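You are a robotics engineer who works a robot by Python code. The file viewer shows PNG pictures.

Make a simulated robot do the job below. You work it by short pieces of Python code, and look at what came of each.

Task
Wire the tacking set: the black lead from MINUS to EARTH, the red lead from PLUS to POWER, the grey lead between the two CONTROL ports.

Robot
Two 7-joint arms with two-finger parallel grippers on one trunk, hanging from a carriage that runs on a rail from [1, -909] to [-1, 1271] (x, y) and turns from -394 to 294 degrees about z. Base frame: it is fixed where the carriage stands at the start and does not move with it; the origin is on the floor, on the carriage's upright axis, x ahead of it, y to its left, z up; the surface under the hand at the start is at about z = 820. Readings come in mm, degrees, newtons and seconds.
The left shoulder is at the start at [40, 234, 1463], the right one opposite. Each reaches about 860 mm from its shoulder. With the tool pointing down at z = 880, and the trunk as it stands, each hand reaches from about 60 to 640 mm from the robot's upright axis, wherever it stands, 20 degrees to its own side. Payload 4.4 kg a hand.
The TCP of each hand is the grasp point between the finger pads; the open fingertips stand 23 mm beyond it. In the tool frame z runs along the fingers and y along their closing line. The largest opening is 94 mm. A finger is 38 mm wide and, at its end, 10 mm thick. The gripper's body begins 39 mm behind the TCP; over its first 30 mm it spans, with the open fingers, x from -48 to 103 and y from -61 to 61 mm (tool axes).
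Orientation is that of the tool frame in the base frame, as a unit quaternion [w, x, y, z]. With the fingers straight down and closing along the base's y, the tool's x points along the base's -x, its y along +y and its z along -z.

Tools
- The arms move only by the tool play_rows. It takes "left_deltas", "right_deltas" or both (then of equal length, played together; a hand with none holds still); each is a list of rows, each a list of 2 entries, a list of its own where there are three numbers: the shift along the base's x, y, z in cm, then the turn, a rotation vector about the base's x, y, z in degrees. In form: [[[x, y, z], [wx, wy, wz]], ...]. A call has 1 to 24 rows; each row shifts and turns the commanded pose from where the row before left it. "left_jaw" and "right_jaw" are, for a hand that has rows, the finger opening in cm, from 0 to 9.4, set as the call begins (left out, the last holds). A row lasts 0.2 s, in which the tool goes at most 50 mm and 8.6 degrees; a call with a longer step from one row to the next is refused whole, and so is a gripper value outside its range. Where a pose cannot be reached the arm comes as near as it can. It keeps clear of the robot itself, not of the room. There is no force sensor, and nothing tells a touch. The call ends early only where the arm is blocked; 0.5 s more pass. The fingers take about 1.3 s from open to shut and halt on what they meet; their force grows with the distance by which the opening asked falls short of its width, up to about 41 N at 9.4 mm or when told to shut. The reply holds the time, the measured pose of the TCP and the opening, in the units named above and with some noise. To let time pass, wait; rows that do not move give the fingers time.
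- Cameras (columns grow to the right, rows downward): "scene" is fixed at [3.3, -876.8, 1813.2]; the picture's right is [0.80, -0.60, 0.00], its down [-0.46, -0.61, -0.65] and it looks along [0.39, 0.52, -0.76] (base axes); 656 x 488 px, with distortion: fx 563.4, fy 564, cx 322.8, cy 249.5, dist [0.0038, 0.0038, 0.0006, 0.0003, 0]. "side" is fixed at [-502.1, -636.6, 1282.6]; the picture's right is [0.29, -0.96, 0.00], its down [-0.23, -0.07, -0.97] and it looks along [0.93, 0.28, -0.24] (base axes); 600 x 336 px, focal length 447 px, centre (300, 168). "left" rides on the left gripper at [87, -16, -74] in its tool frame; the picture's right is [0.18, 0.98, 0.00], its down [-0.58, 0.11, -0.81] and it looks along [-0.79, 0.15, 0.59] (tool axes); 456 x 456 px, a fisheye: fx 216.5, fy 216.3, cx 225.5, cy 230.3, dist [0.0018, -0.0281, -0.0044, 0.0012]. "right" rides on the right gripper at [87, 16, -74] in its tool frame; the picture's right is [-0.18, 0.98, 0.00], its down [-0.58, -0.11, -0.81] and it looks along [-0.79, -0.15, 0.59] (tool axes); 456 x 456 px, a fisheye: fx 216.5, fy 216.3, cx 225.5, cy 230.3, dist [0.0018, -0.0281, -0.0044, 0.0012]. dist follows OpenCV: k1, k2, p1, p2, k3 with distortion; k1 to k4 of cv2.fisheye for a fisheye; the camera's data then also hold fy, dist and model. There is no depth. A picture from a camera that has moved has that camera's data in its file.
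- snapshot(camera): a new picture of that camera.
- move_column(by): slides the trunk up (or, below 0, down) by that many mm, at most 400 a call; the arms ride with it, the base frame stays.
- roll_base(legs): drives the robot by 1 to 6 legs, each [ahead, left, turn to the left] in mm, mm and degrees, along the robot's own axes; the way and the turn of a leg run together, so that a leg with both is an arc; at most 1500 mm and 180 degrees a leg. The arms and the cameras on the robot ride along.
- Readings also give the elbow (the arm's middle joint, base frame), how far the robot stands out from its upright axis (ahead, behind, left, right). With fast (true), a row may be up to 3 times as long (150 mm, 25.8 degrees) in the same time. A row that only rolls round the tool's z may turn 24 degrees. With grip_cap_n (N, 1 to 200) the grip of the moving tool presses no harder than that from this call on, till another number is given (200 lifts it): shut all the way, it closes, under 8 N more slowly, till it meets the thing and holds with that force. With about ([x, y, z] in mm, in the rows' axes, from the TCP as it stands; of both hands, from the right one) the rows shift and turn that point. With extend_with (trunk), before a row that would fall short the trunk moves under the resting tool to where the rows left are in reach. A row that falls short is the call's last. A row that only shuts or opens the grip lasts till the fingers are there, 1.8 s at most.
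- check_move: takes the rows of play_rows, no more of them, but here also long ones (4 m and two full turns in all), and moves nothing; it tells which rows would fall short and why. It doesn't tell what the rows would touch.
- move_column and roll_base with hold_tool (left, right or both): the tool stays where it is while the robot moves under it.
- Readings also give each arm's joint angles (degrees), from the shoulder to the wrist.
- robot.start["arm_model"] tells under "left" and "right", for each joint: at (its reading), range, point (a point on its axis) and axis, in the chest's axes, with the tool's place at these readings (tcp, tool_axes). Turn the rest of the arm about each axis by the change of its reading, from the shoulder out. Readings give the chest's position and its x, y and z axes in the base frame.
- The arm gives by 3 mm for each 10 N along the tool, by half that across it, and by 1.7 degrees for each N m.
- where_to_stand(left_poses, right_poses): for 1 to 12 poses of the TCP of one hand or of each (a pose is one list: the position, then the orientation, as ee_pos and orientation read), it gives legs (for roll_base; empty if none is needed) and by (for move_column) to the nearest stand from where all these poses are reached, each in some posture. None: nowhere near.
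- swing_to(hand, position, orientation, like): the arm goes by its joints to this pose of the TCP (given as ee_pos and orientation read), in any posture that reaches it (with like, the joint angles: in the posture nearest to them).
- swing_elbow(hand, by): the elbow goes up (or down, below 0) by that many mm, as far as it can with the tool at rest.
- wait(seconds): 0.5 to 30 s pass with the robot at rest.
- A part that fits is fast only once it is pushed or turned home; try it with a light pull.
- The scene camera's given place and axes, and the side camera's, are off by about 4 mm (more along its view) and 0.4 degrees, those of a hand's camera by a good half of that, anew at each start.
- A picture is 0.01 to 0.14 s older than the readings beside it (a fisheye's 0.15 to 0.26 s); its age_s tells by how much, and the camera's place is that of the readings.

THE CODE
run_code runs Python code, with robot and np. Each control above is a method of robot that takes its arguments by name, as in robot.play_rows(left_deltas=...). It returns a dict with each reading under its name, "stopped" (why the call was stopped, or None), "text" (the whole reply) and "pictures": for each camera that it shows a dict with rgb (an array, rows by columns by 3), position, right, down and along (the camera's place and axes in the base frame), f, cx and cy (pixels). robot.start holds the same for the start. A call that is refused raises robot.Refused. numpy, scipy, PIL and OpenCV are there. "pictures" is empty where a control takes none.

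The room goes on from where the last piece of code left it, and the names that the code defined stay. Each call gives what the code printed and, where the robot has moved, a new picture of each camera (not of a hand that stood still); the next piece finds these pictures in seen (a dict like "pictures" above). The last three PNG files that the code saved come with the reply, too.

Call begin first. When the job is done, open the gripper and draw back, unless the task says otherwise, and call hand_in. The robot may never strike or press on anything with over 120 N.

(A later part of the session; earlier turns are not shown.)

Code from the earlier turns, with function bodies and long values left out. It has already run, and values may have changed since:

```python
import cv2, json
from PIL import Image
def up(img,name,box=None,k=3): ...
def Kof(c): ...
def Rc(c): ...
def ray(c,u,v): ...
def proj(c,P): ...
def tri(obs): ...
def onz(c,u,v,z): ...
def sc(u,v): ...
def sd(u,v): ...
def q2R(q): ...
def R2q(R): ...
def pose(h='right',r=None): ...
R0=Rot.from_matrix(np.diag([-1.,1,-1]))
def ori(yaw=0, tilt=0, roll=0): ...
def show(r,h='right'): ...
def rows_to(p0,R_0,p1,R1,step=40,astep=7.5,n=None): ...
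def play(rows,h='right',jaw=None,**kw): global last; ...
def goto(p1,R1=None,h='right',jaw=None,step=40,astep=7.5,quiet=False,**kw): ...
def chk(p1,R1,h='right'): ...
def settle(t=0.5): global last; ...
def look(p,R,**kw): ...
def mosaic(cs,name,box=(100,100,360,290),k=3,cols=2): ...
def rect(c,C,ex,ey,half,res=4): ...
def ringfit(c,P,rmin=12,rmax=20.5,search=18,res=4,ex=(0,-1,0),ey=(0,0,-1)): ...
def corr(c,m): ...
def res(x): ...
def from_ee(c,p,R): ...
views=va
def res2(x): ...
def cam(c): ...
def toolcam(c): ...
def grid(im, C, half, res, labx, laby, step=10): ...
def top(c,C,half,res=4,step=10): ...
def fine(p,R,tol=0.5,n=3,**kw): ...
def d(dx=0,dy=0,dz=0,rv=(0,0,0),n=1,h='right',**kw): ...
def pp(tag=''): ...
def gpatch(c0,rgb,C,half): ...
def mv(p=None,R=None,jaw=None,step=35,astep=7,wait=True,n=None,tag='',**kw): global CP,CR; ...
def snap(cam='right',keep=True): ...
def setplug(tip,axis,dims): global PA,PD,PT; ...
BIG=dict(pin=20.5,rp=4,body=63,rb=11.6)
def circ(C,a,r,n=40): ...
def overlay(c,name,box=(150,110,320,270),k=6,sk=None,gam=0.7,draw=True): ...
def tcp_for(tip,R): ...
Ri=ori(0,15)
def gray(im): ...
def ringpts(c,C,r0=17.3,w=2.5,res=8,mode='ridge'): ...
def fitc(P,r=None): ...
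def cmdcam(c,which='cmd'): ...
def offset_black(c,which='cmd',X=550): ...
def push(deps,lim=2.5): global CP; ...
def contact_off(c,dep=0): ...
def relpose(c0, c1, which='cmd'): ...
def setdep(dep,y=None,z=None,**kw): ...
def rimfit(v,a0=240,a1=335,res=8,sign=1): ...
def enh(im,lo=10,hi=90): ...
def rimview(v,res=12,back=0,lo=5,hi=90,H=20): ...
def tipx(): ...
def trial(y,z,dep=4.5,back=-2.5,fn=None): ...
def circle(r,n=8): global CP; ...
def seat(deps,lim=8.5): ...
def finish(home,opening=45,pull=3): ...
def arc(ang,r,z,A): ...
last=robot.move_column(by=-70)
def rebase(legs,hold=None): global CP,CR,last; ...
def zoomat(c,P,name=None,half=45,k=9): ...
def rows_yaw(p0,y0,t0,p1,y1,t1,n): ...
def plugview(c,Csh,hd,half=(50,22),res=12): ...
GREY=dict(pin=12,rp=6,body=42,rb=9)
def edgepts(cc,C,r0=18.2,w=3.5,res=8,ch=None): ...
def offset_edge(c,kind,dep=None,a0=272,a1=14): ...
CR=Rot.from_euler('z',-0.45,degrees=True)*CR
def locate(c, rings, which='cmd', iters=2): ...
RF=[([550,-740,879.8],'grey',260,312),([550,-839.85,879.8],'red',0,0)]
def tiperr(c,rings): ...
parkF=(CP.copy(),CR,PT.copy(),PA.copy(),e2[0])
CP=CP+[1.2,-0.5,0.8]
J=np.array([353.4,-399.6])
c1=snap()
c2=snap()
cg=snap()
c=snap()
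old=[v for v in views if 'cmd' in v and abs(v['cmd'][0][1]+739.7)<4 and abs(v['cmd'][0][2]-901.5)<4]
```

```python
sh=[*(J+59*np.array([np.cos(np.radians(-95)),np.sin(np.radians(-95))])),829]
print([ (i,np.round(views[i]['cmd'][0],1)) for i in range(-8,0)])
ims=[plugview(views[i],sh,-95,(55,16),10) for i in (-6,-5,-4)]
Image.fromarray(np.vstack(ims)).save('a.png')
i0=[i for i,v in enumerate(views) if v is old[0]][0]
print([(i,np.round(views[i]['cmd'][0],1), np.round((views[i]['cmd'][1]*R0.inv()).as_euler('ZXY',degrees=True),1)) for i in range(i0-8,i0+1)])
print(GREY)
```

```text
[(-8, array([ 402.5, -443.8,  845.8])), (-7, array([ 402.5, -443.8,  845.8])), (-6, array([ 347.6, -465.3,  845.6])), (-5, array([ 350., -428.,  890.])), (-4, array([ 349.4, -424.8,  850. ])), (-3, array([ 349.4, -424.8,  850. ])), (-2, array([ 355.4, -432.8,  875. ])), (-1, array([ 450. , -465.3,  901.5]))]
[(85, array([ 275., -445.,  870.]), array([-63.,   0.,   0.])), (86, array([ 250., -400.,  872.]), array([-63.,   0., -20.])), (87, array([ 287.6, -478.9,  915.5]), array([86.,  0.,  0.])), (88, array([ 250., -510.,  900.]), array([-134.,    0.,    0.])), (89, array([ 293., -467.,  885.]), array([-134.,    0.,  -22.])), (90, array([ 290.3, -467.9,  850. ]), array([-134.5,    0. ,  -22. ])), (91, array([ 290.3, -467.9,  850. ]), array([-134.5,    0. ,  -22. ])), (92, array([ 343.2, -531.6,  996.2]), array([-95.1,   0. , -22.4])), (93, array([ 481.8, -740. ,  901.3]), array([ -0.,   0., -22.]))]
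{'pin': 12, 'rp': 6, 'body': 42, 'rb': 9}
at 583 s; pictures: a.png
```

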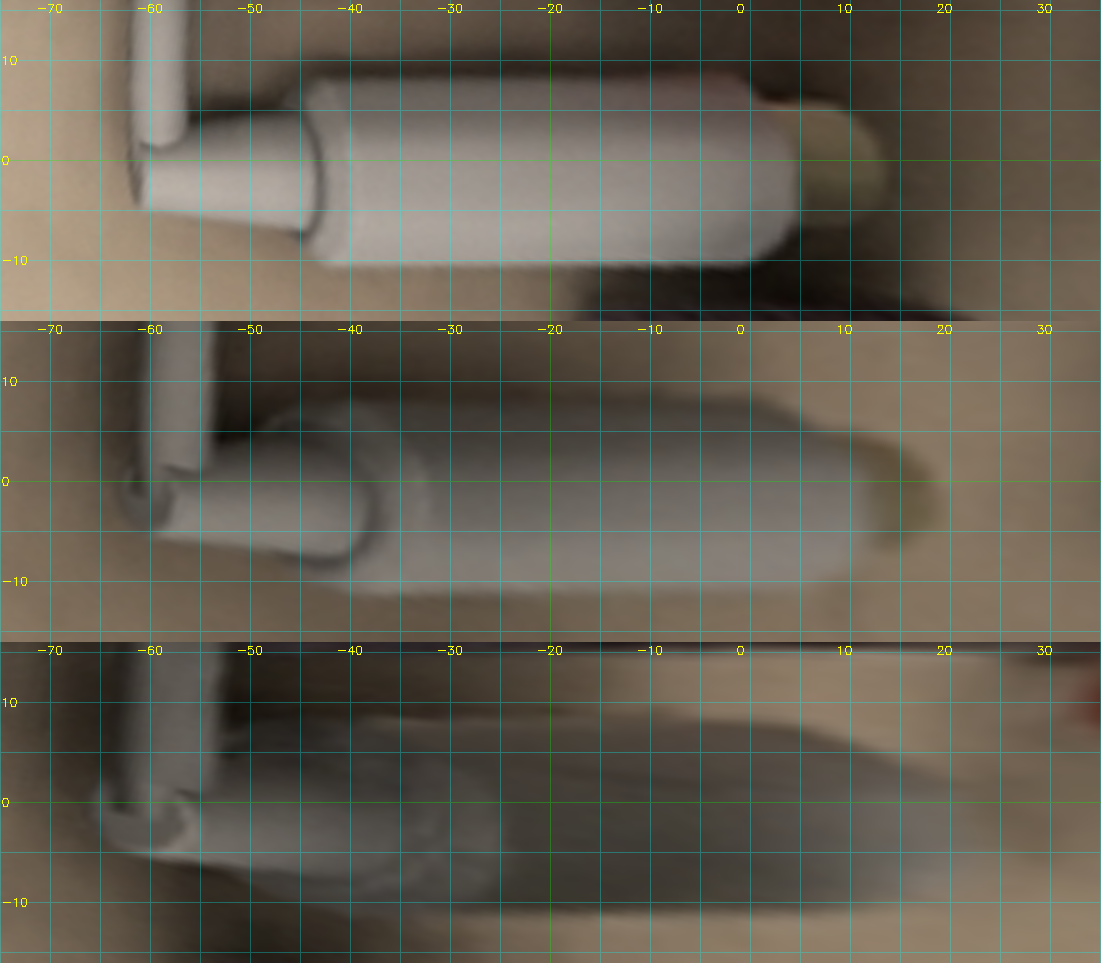

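```python
Rg=ori(0,22)
PT=Rg.inv().apply([42.1,0,-20.9]); PA=Rg.inv().apply([1,0,0]); print(PT,PA)
SC=np.array([550,-465.3,879.8]); RI=[(SC,'grey',260,312),([550,-379.8,879.8],'red',0,0)]
mv(tcp_for(SC+[-25,0,0],Rg),Rg,step=10)
c=snap(); tiperr(c,RI); print(last['stands out'])
mv(tcp_for(SC+[-8,0,0],Rg),Rg,step=6)
c2=snap(); tiperr(c2,RI); print(last['stands out'])
Image.fromarray(np.hstack([overlay(c,None,(170,125,290,245),7,sk=SC),overlay(c2,None,(170,125,290,245),7,sk=SC)])).save('b.png')
Image.fromarray(np.hstack([rimview(views[-3]),rimview(c),rimview(c2)])).save('a.png')
```

```text
[-31.21   0.    35.15] [-0.93  0.    0.37]
 t=584.6 p=[ 483.7 -465.2  900.4] err=[ 0.8  0.1 -0.3] ypr=[-0.49 -0.14 21.79] w=17.5 stop=None
   tip rel. socket [-23.73  -0.71   0.28] hand-cmd [ 1.27 -0.71  0.28] 0.26 104
[512.0, 94.0, 679.0, 626.0]
 t=586.0 p=[ 500.5 -464.7  899.4] err=[ 0.6  0.6 -1.3] ypr=[-0.49 -0.14 21.79] w=17.5 stop=None
   tip rel. socket [-7.49 -0.43 -0.29] hand-cmd [ 0.51 -0.43 -0.29] 0.11 103
[528.0, 94.0, 679.0, 619.0]
at 586 s; pictures: scene, right, side, b.png, a.png
```

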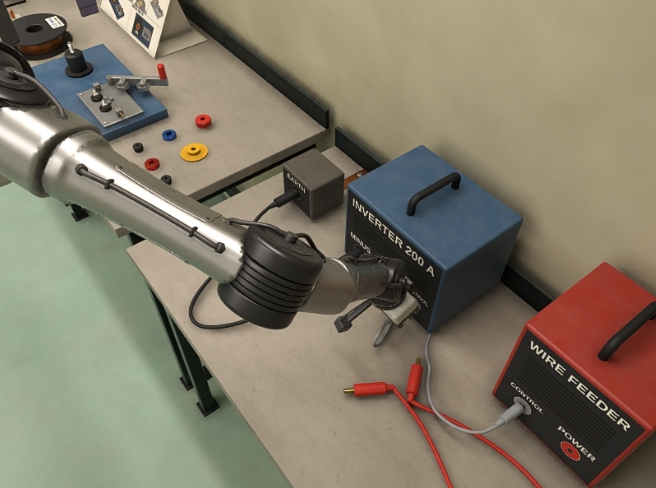

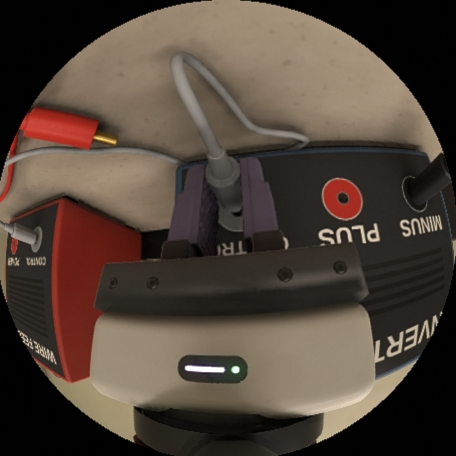

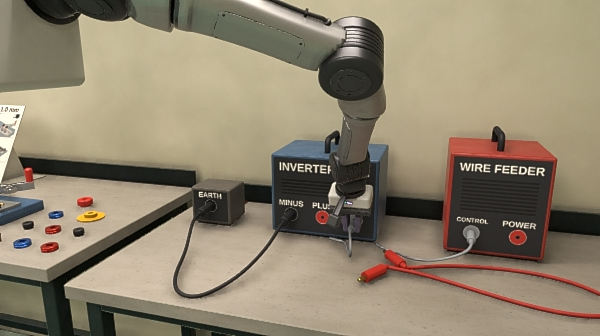

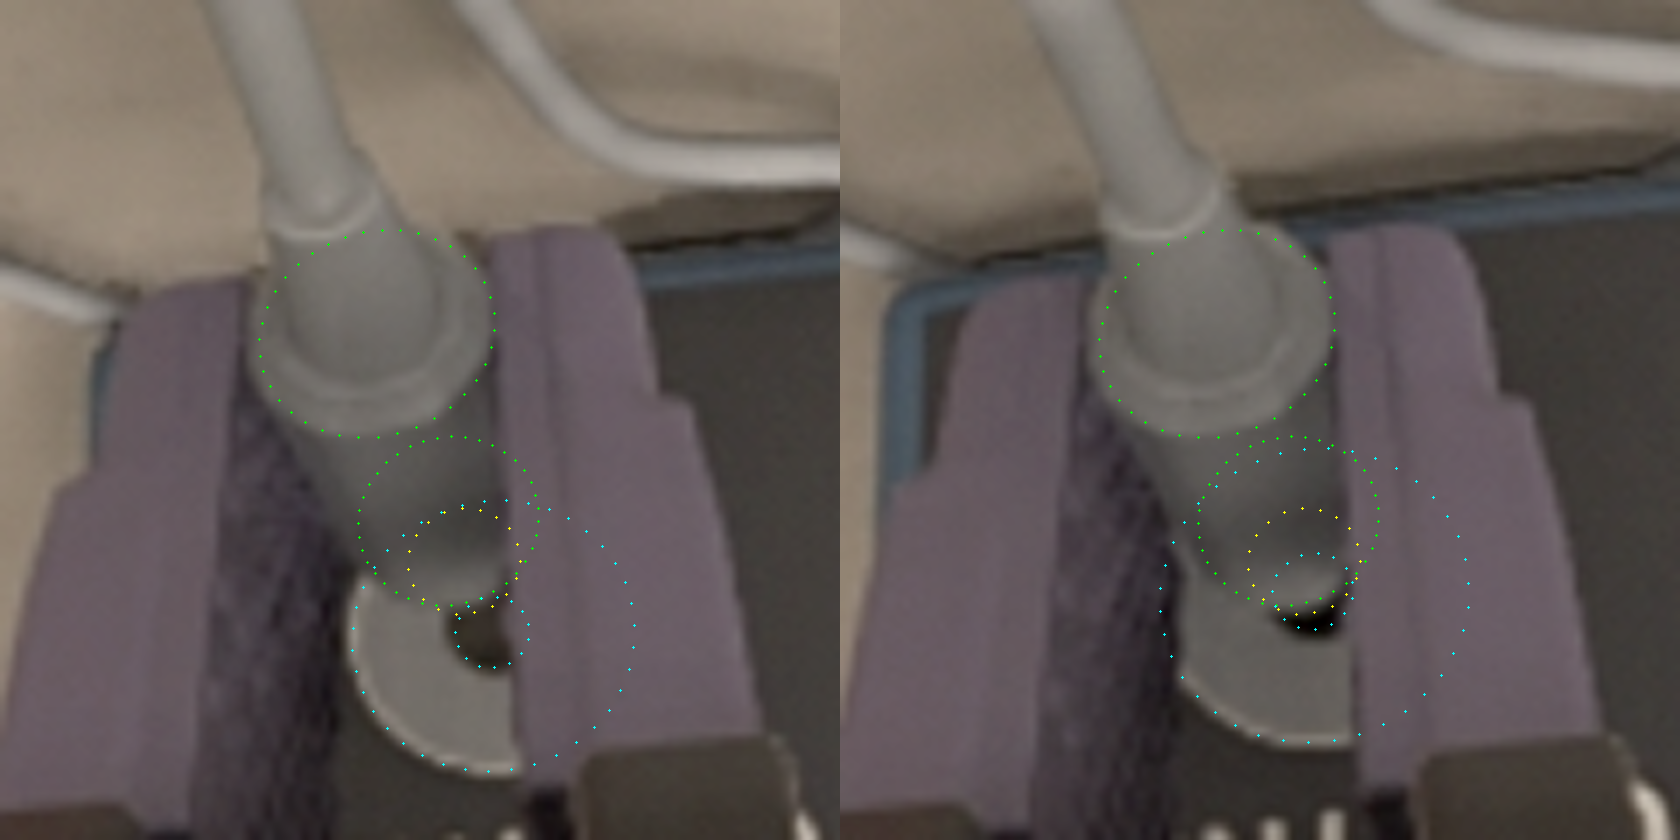

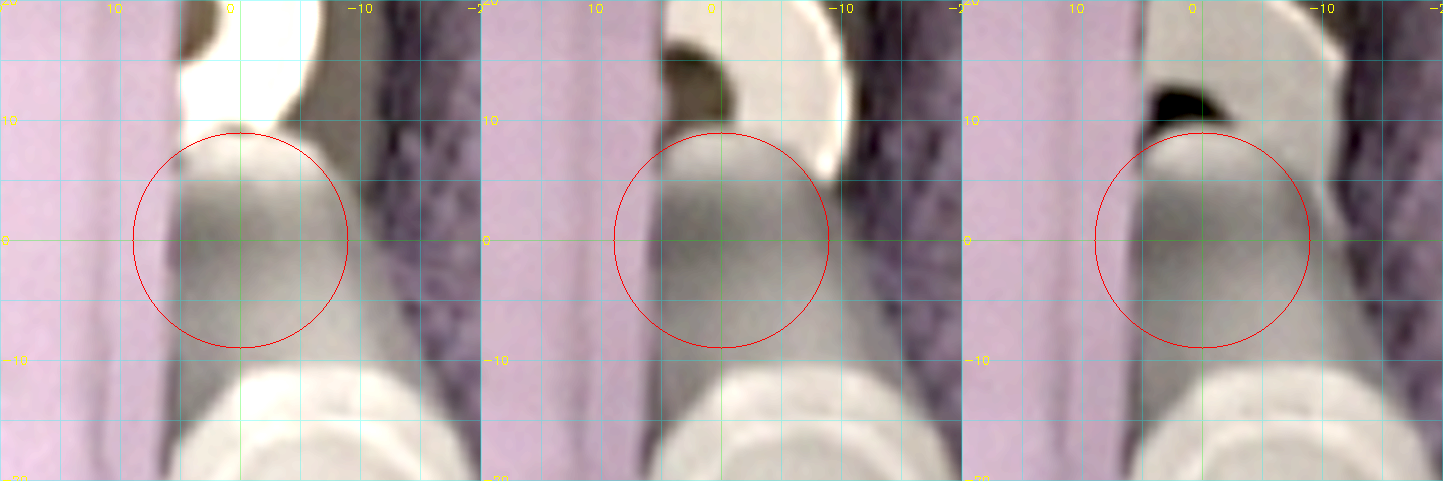

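```python
setdep(-3,y=CP[1]+1.1); c=snap(); e=tiperr(c,RI)
setdep(1.5,y=CP[1]+np.clip(0.7-e[1],-.5,.5),z=CP[2]+np.clip(-0.2-e[2],-.5,.5)); c1=snap(); e=tiperr(c1,RI); print(tipx())
setdep(4.5); c2=snap(); e=tiperr(c2,RI); print(tipx())
Image.fromarray(np.hstack([overlay(x,None,(180,140,270,245),6,sk=SC) for x in (c,c1,c2)])).save('b.png')
```

```text
t=587.3 p=[ 506.6 -465.   900.1] err=[ 1.7 -0.8 -0.6] ypr=[-0.49 -0.14 21.79] w=17.5 stop=None
   tip rel. socket [-1.62  0.38 -0.25] hand-cmd [ 1.38 -0.72 -0.25] 0.1 104
 t=589.0 p=[ 509.9 -463.5  900.9] err=[0.5  0.38 0.15] ypr=[-0.13 -0.09 21.79] w=17.5 stop=None
   tip rel. socket [1.7 0.9 0.3] hand-cmd [ 0.2  -0.52  0.25] 0.1 104
1.922360093422185
 t=590.1 p=[ 512.9 -464.2  899.9] err=[ 0.5  -0.32 -0.85] ypr=[-0.11  0.02 21.79] w=17.5 stop=None
   tip rel. socket [3.03 0.89 0.26] hand-cmd [-1.47 -0.53  0.22] 0.11 104
4.922441205048926
at 590 s; pictures: scene, right, side, b.png
```

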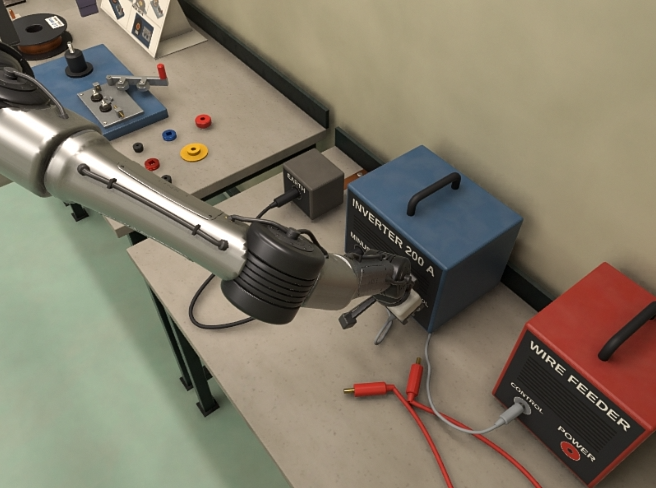

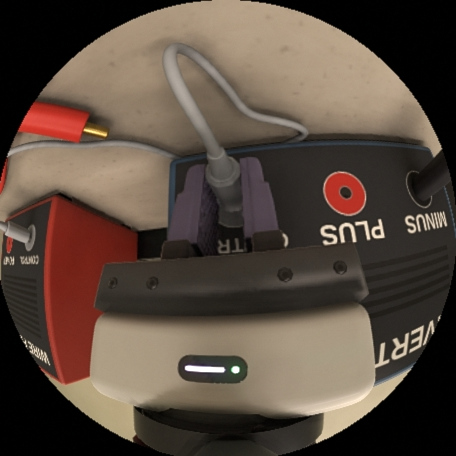

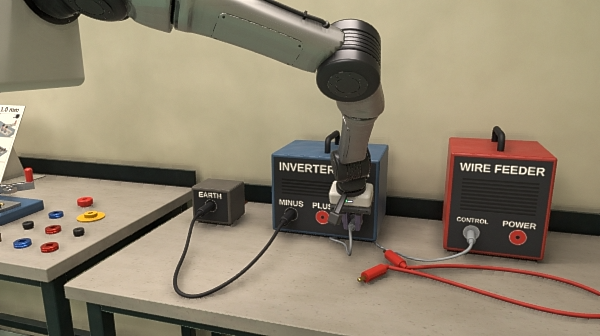

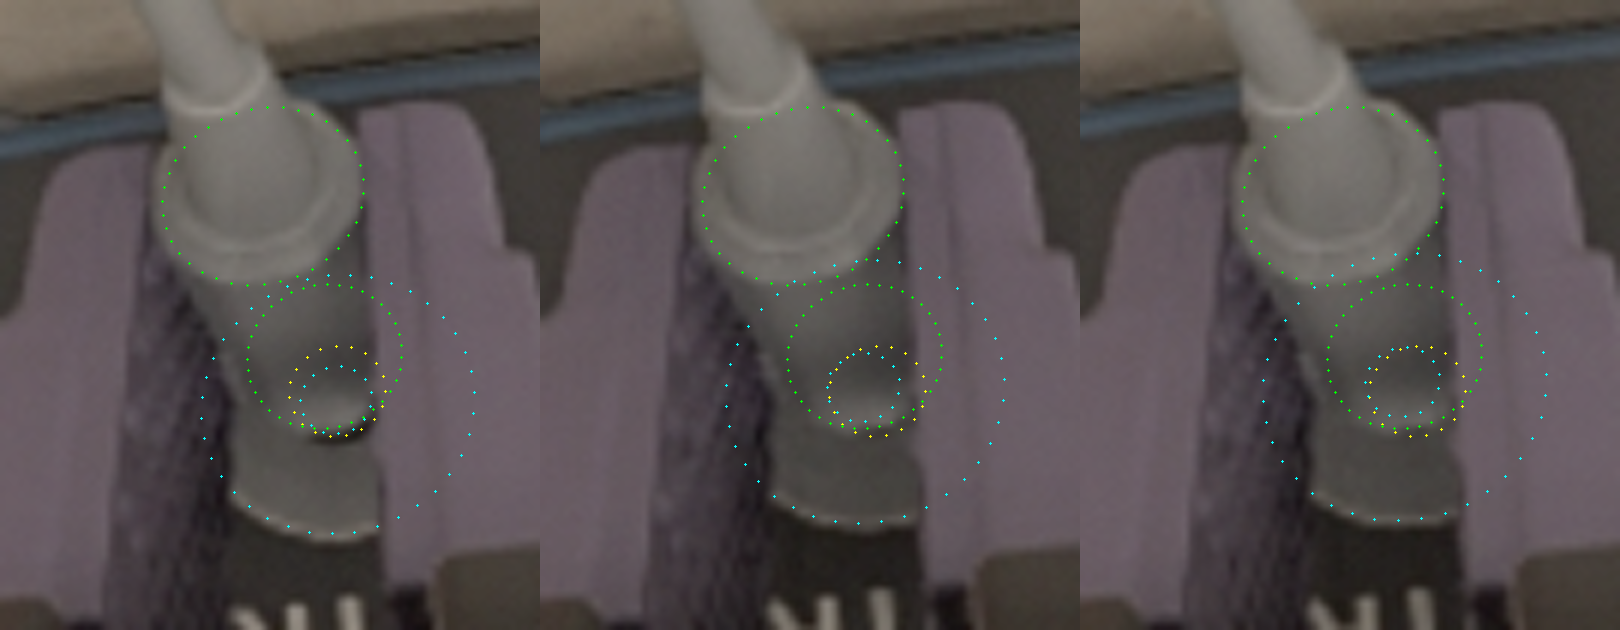

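```python
def meas(rings,n=3):
    E=[]
    for i in range(n):
        c=snap(); p,R,sdv,m=locate(c,rings); E.append(p+R.apply(PT)-np.asarray(rings[0][0],float))
    print('   vis tip',np.mean(E,0).round(2),'sd',np.std(E,0).round(2),'read',round(tipx(),1)); return np.mean(E,0),c
e,c0=meas(RI)
setdep(6.5,z=CP[2]-0.2); e,c1=meas(RI)
circle(0.6); e,c2=meas(RI); pp()
Image.fromarray(np.hstack([overlay(x,None,(180,140,270,245),6,sk=SC) for x in (c0,c1,c2)])).save('b.png')
```

```text
vis tip [3.02 0.89 0.26] sd [0.01 0.   0.  ] read 4.9
 t=591.3 p=[ 512.8 -463.6  901. ] err=[-1.6   0.28  0.45] ypr=[-0.11  0.02 21.79] w=17.5 stop=None
   vis tip [4.98 0.85 0.29] sd [0.01 0.01 0.  ] read 4.8
   vis tip [5.55 0.85 0.24] sd [0.01 0.   0.  ] read 5.2
 593.9 [ 513.2 -463.6  901. ] [-0.11  0.02 21.79] 17.5 [0.6, 42.4, 1392.7] None
at 594 s; pictures: scene, side, b.png
```

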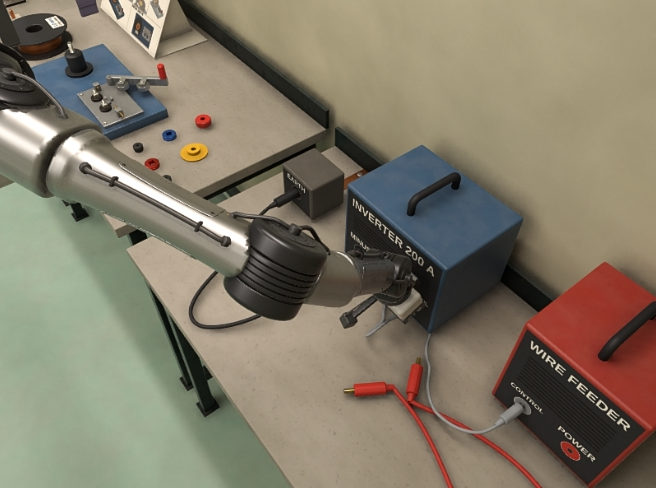

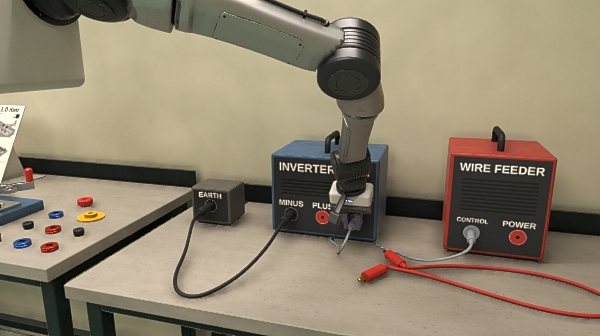

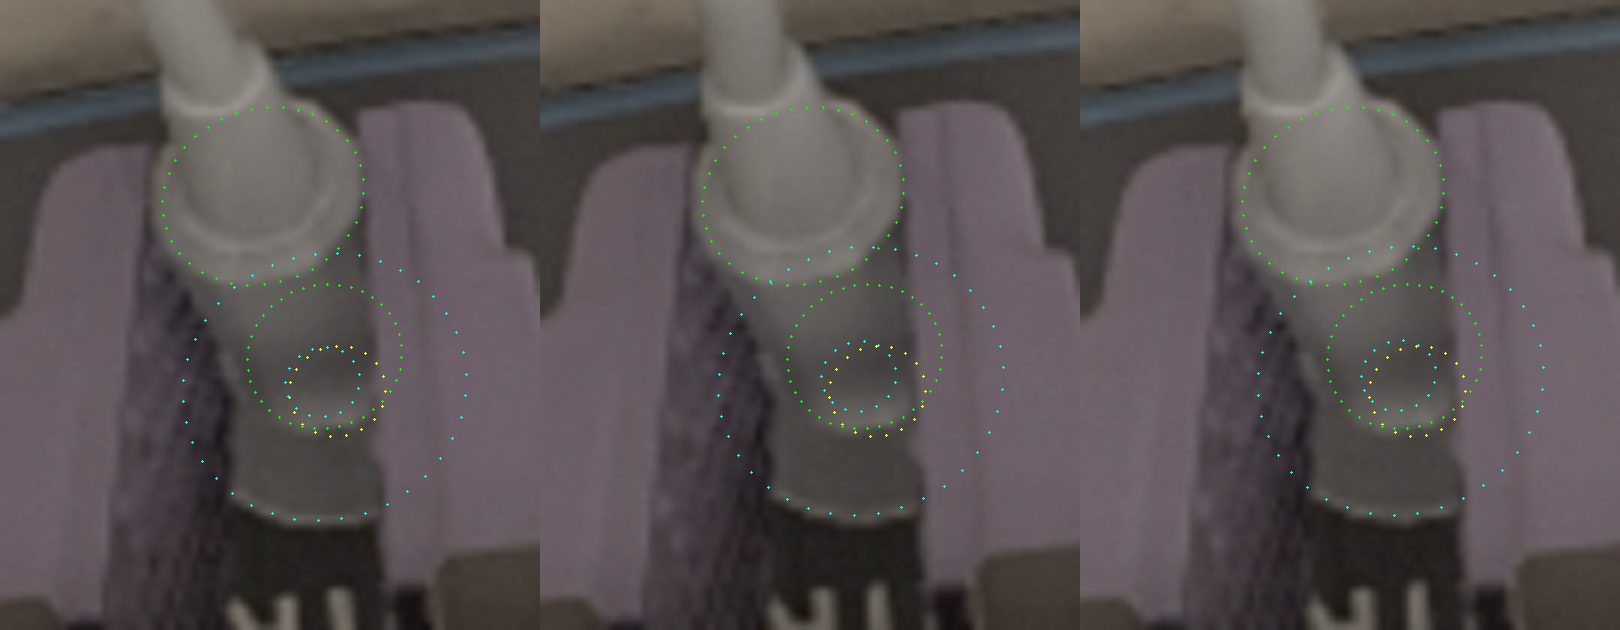

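```python
setdep(8.5); e,c0=meas(RI,1)
circle(0.5); e,c1=meas(RI,1)
setdep(round(e[0],1)); e,c1=meas(RI,1)
parkI=(CP.copy(),CR,PT.copy(),PA.copy(),e[0])
```

```text
t=594.9 p=[ 515.3 -464.   901.3] err=[-1.1  -0.12  0.75] ypr=[-0.    0.   21.68] w=17.5 stop=None
   vis tip [5.94 0.8  0.36] sd [0. 0. 0.] read 7.3
   vis tip [6.3  0.74 0.28] sd [0. 0. 0.] read 7.6
 t=598.7 p=[ 515.6 -463.9  901.2] err=[ 1.4  -0.02  0.65] ypr=[-0.25 -0.07 21.9 ] w=17.5 stop=None
   vis tip [6.35 0.73 0.16] sd [0. 0. 0.] read 7.7
at 599 s; pictures: scene, side
```

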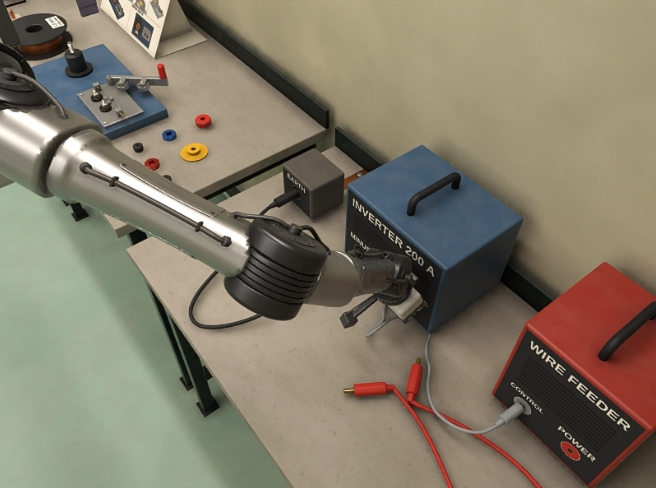

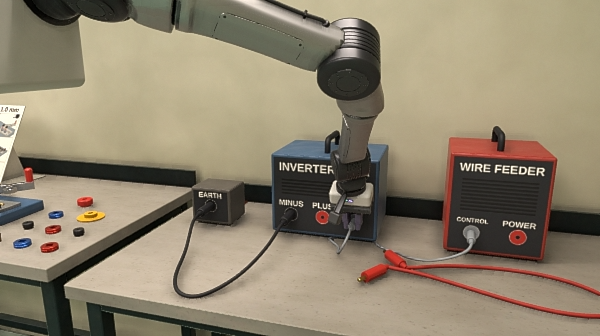

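```python
setdep(7.0)
c0=snap()
mv(jaw=22); settle(1.5); c1=snap()
mv(jaw=36); settle(1.5); c2=snap()
Image.fromarray(np.hstack([overlay(x,None,(180,120,270,245),6,sk=SC) for x in (c0,c1,c2)])).save('b.png')
mv(CP+[-10,0,50],step=15)
c=snap()
```

```text
t=599.5 p=[ 515.6 -464.   901.2] err=[ 0.7  -0.12  0.65] ypr=[-0.25 -0.07 21.9 ] w=17.5 stop=None
 t=600.7 p=[ 517.2 -463.4  901.7] err=[2.3  0.48 1.15] ypr=[-0.25 -0.07 21.9 ] w=22.6 stop=None
 t=603.5 p=[ 517.2 -463.5  901.7] err=[2.3  0.38 1.15] ypr=[-0.25 -0.07 21.9 ] w=36.4 stop=None
 t=606.7 p=[ 507.2 -464.1  950.7] err=[ 2.3  -0.22  0.15] ypr=[-0.25 -0.07 21.9 ] w=36.4 stop=None
at 607 s; pictures: scene, right, side, b.png
```

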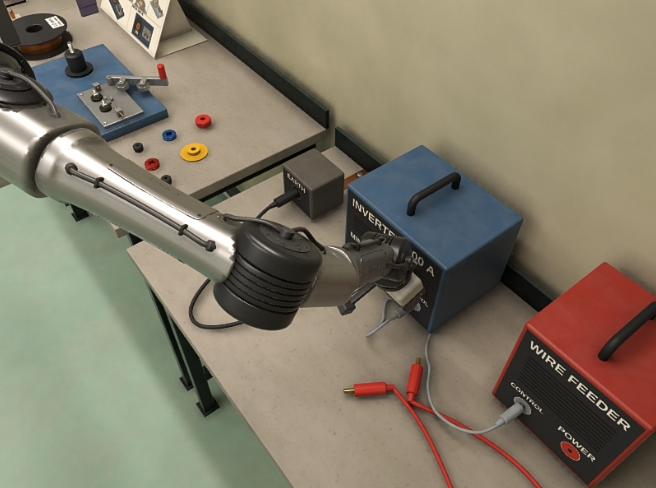

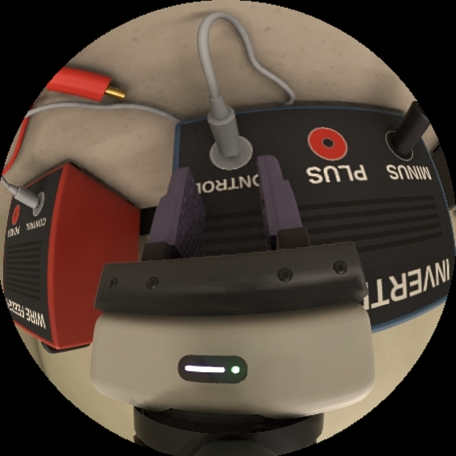

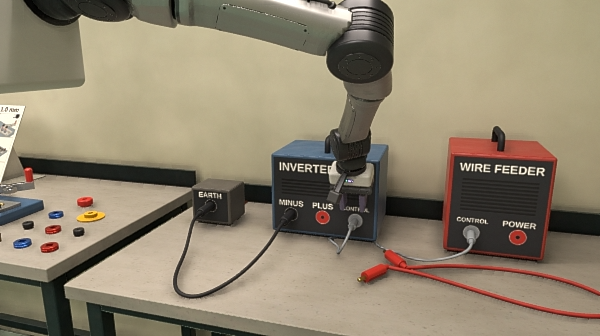

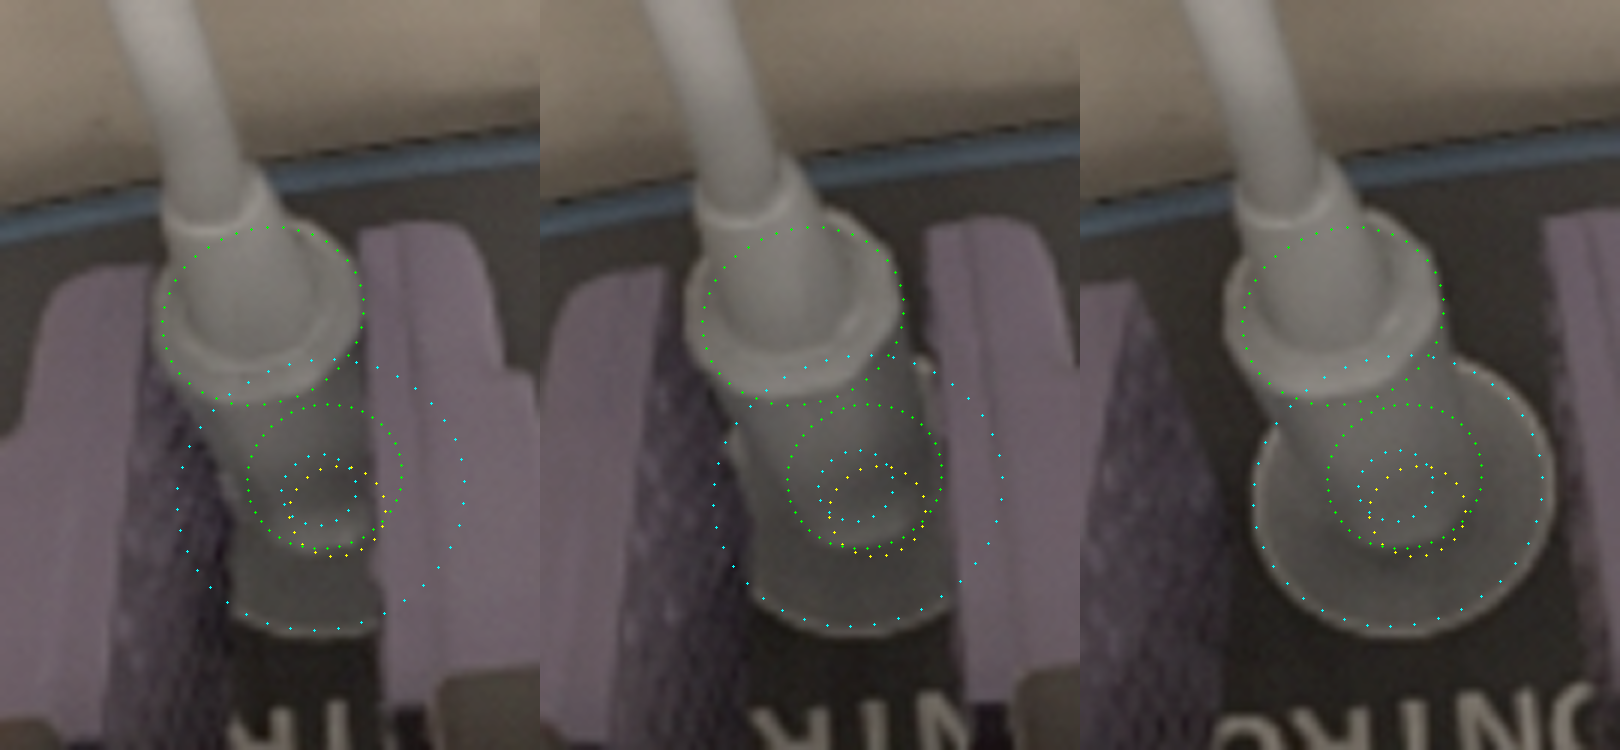

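```python
mv([440,-465,990],ori(0,10),wait=False)
mv([420,-480,1000],ori(0,0))
rebase([[0,-150,0]])
mv([430,-600,970],ori(0,0))
c=snap()
Image.fromarray(top(cam(c),[390,-600,831],(170,170),3,20)).save('c.png')
```

```text
t=607.8 p=[ 442.8 -466.   990.3] err=[ 2.8 -1.   0.3] ypr=[-0.22  0.13  9.98] w=36.4 stop=None
 t=609.0 p=[ 422.5 -477.7 1000.6] err=[2.5 2.3 0.6] ypr=[ 0.11  0.   -0.11] w=36.4 stop=None
None [1.1, -108.8, -0.1] [0.8, -107.7, 1397.5]
t=611.7 right p=[ 422.2 -628.9 1000.7] yaw/roll/tilt=0.1,0.0,-0.1 w=36.4 stopped=None j=[68.8, 74.5, -103.1, 91.9, 82.3, -57.0, 20.2]
 t=613.5 p=[ 430.4 -600.7  969.5] err=[ 0.4 -0.7 -0.5] ypr=[ 0.11  0.   -0.11] w=36.4 stop=None
at 614 s; pictures: scene, right, left, side, c.png
```

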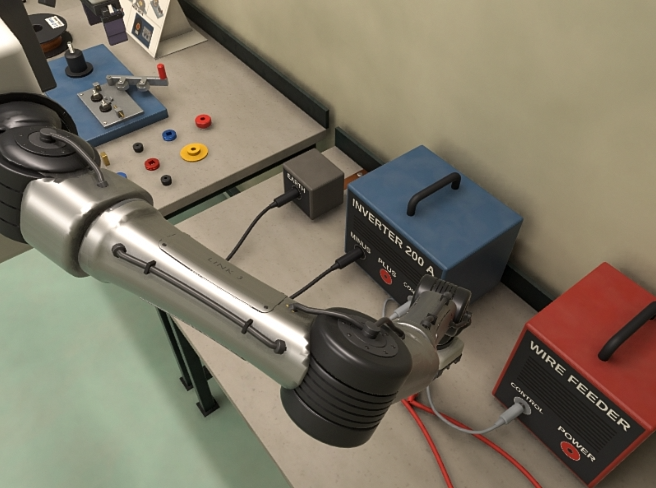

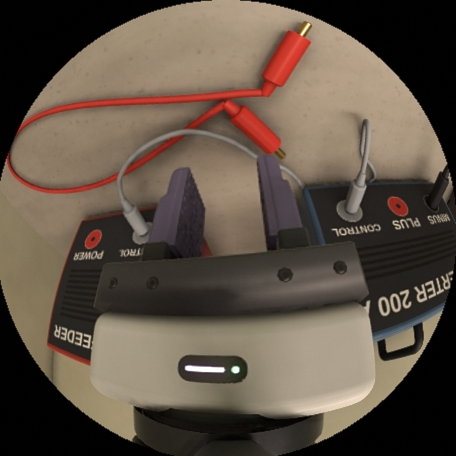

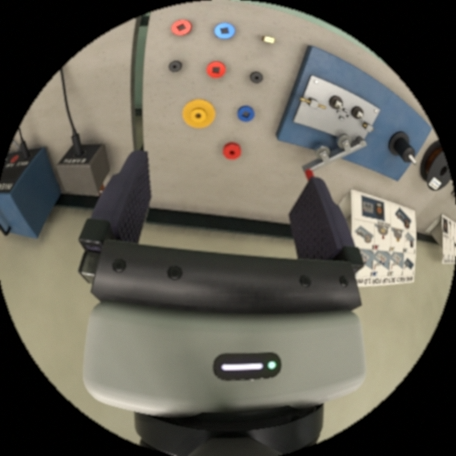

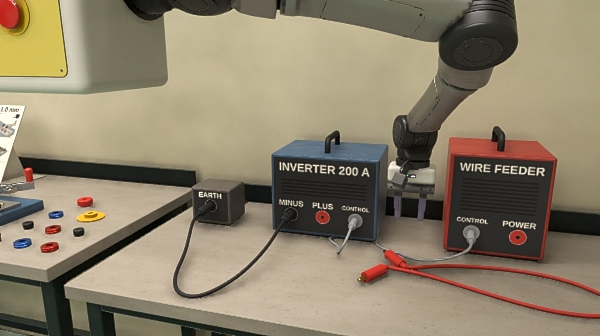

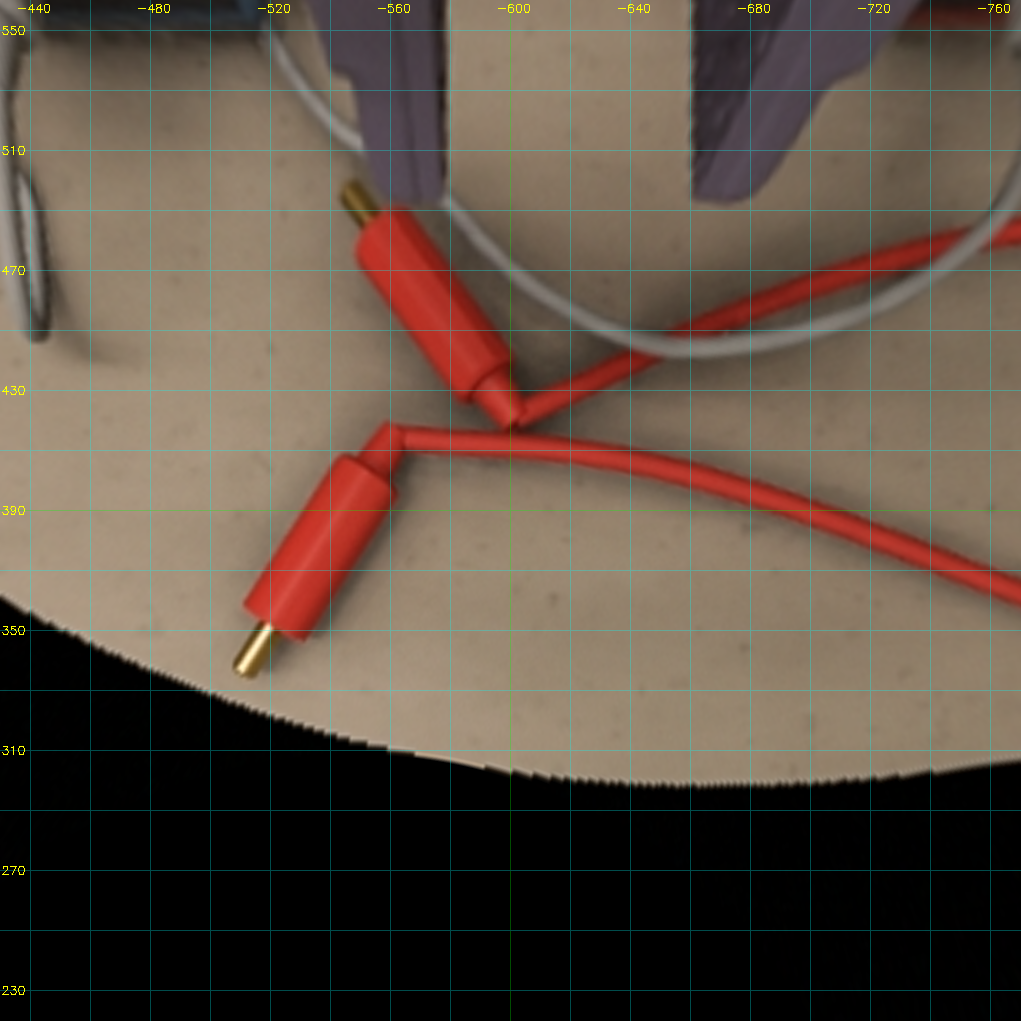

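```python
print(BIG, Ri.as_quat())
mv([400,-560,960],ori(75,5),wait=False)
mv([392,-546,900],ori(148,15),jaw=44)
show(last); print(last['stands out'])
c=snap()
Image.fromarray(plugview(c,[353,-521.5,831.6],148,(65,25),9)).save('b.png')
```

```text
{'pin': 20.5, 'rp': 4, 'body': 63, 'rb': 11.6} [0.   0.99 0.   0.13]
 t=616.1 p=[ 399.5 -559.9  959.2] err=[-0.5  0.1 -0.8] ypr=[75.12  0.1   5.14] w=36.4 stop=None
 t=619.3 p=[ 392.  -545.6  898.5] err=[ 0.   0.4 -1.5] ypr=[148.02  -0.05  14.84] w=44.4 stop=None
t=619.3 right p=[ 392.  -545.6  898.5] yaw/roll/tilt=148.0,-0.1,14.8 w=44.4 stopped=None j=[60.7, 61.2, -108.1, 83.6, 93.5, -53.7, -128.5]
[498.0, 94.0, 679.0, 620.0]
at 619 s; pictures: scene, right, side, b.png
```

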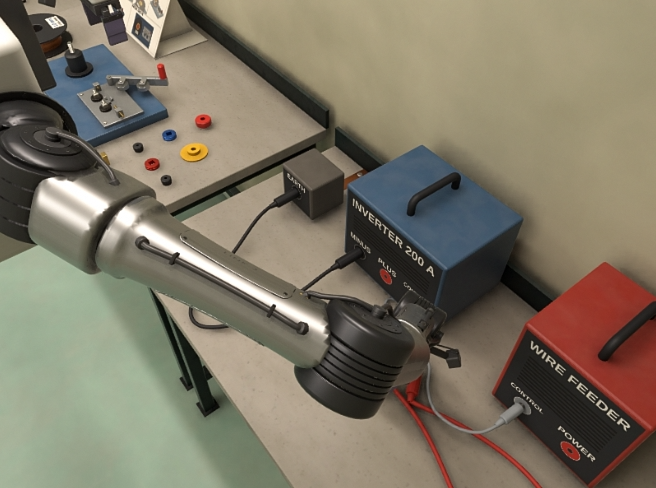

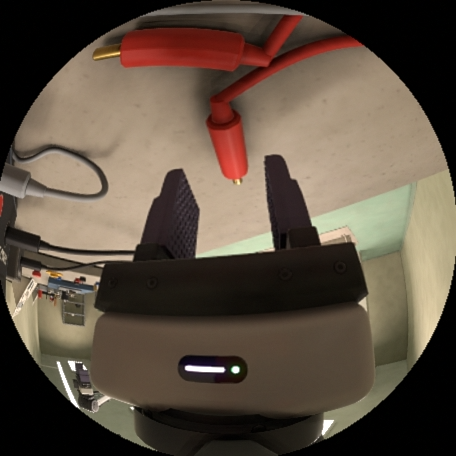

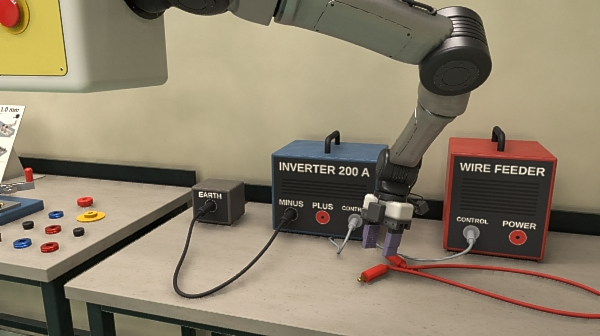

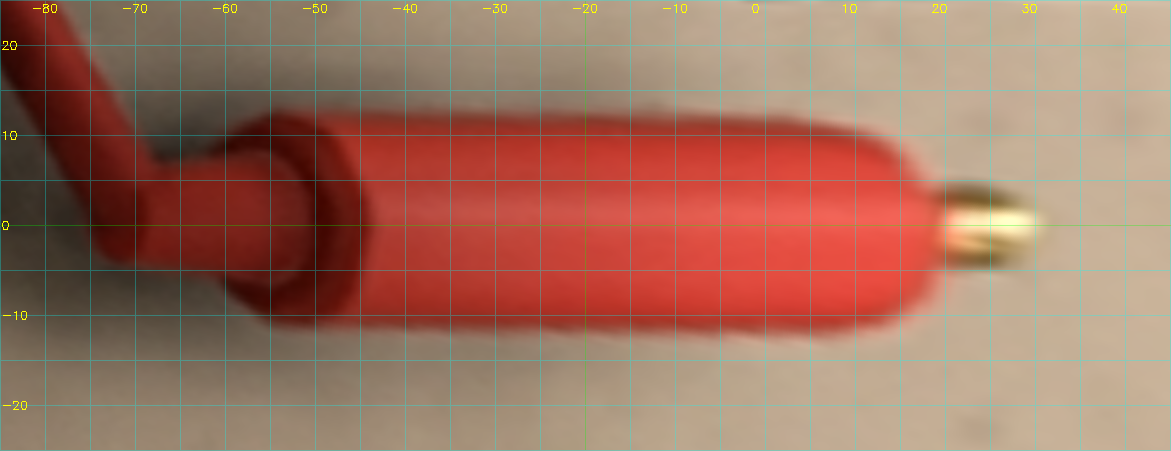

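```python
mv([387.0,-543.5,870],ori(147.3,15),jaw=38,step=15,wait=False)
mv([387.0,-543.5,849.8],step=8)
c1=snap()
mv(jaw=0,grip_cap_n=200); settle(1.0); pp()
cg=snap()
a=np.array([np.cos(np.radians(147.3)),np.sin(np.radians(147.3)),0])
setplug(np.array([348.3,-518.6,831.6])+20.5*a,a,BIG)
Image.fromarray(np.hstack([overlay(x,None,(160,100,300,260),5) for x in (c1,cg)])).save('b.png')
```

```text
t=620.6 p=[ 387.7 -544.6  868.8] err=[ 0.7 -1.1 -1.2] ypr=[147.43  -0.09  14.87] w=38.5 stop=None
 t=622.1 p=[ 386.9 -543.2  849.3] err=[-0.1  0.3 -0.5] ypr=[147.43  -0.09  14.87] w=38.5 stop=None
 t=623.3 p=[ 386.9 -543.3  849.4] err=[-0.1  0.2 -0.4] ypr=[147.43  -0.09  14.87] w=22.4 stop=None
 624.3 [ 386.9 -543.3  849.4] [147.43  -0.09  14.87] 22.4 [0.2, -107.5, 1397.1] None
tip in tool [-59.54   0.    34.51] axis [-0.97  0.    0.26]
at 624 s; pictures: scene, right, side, b.png
```

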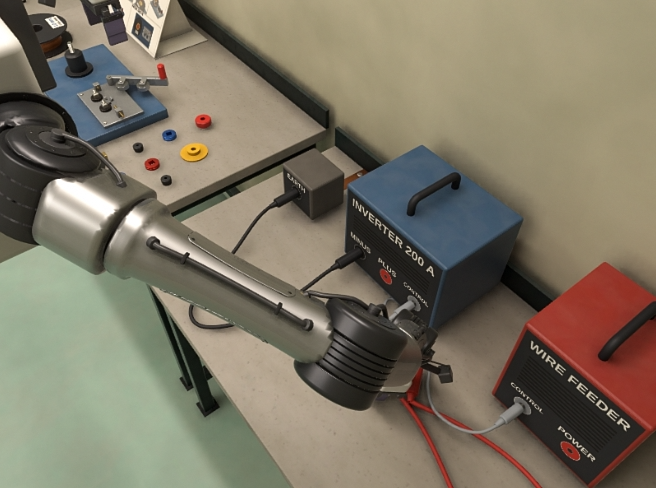

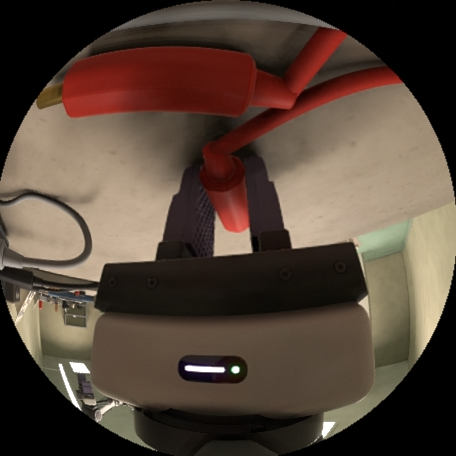

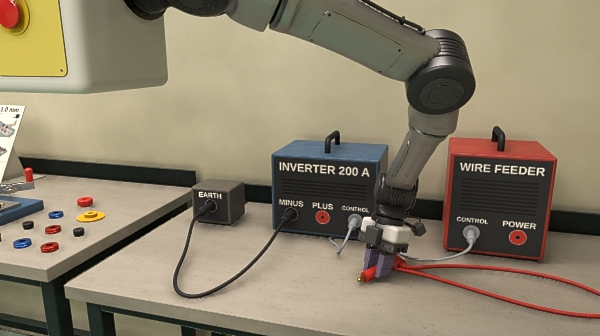

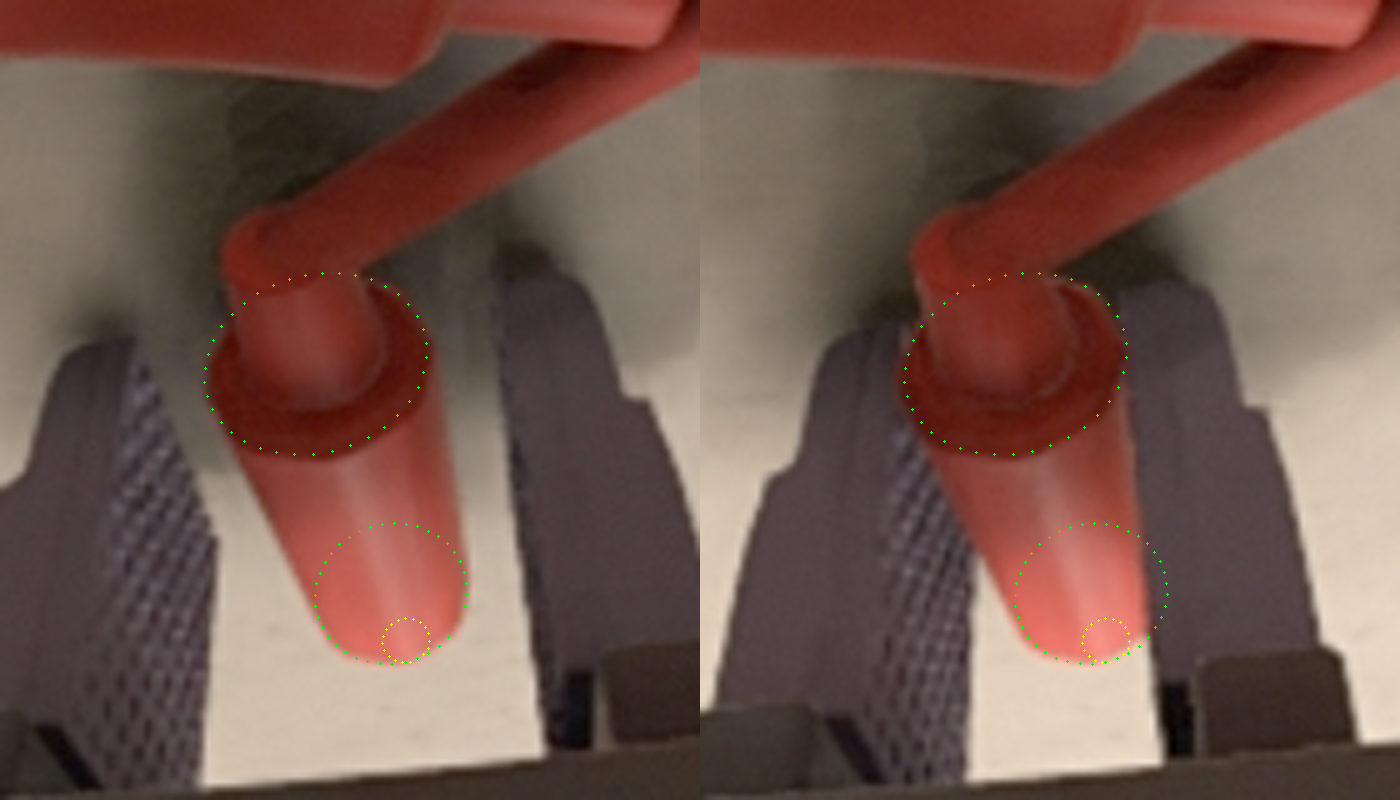

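```python
mv([380,-539,865],step=10,wait=False)
mv([290,-490,885],ori(125,15),step=20,wait=False)
mv([240,-420,898],ori(70,15),step=20)
s1=snap('scene',keep=False); d1=snap('side',keep=False)
mv([275,-378,900],ori(20,15),step=20)
c=snap()
Image.fromarray(np.vstack([s1['rgb'][:,:600],d1['rgb']])).save('a.png')
```

```text
t=625.1 p=[ 380.4 -538.8  864.9] err=[ 0.4  0.2 -0.1] ypr=[147.43  -0.12  14.76] w=22.4 stop=None
 t=626.8 p=[ 290.8 -489.7  884.9] err=[ 0.8  0.3 -0.1] ypr=[124.88   0.16  14.95] w=22.4 stop=None
 t=629.4 p=[ 241.1 -419.8  897. ] err=[ 1.1  0.2 -1. ] ypr=[70.03 -0.09 14.95] w=22.7 stop=None
 t=632.1 p=[ 275.4 -377.6  898. ] err=[ 0.4  0.4 -2. ] ypr=[20.    0.05 14.95] w=22.7 stop=None
at 632 s; pictures: scene, right, side, a.png
```

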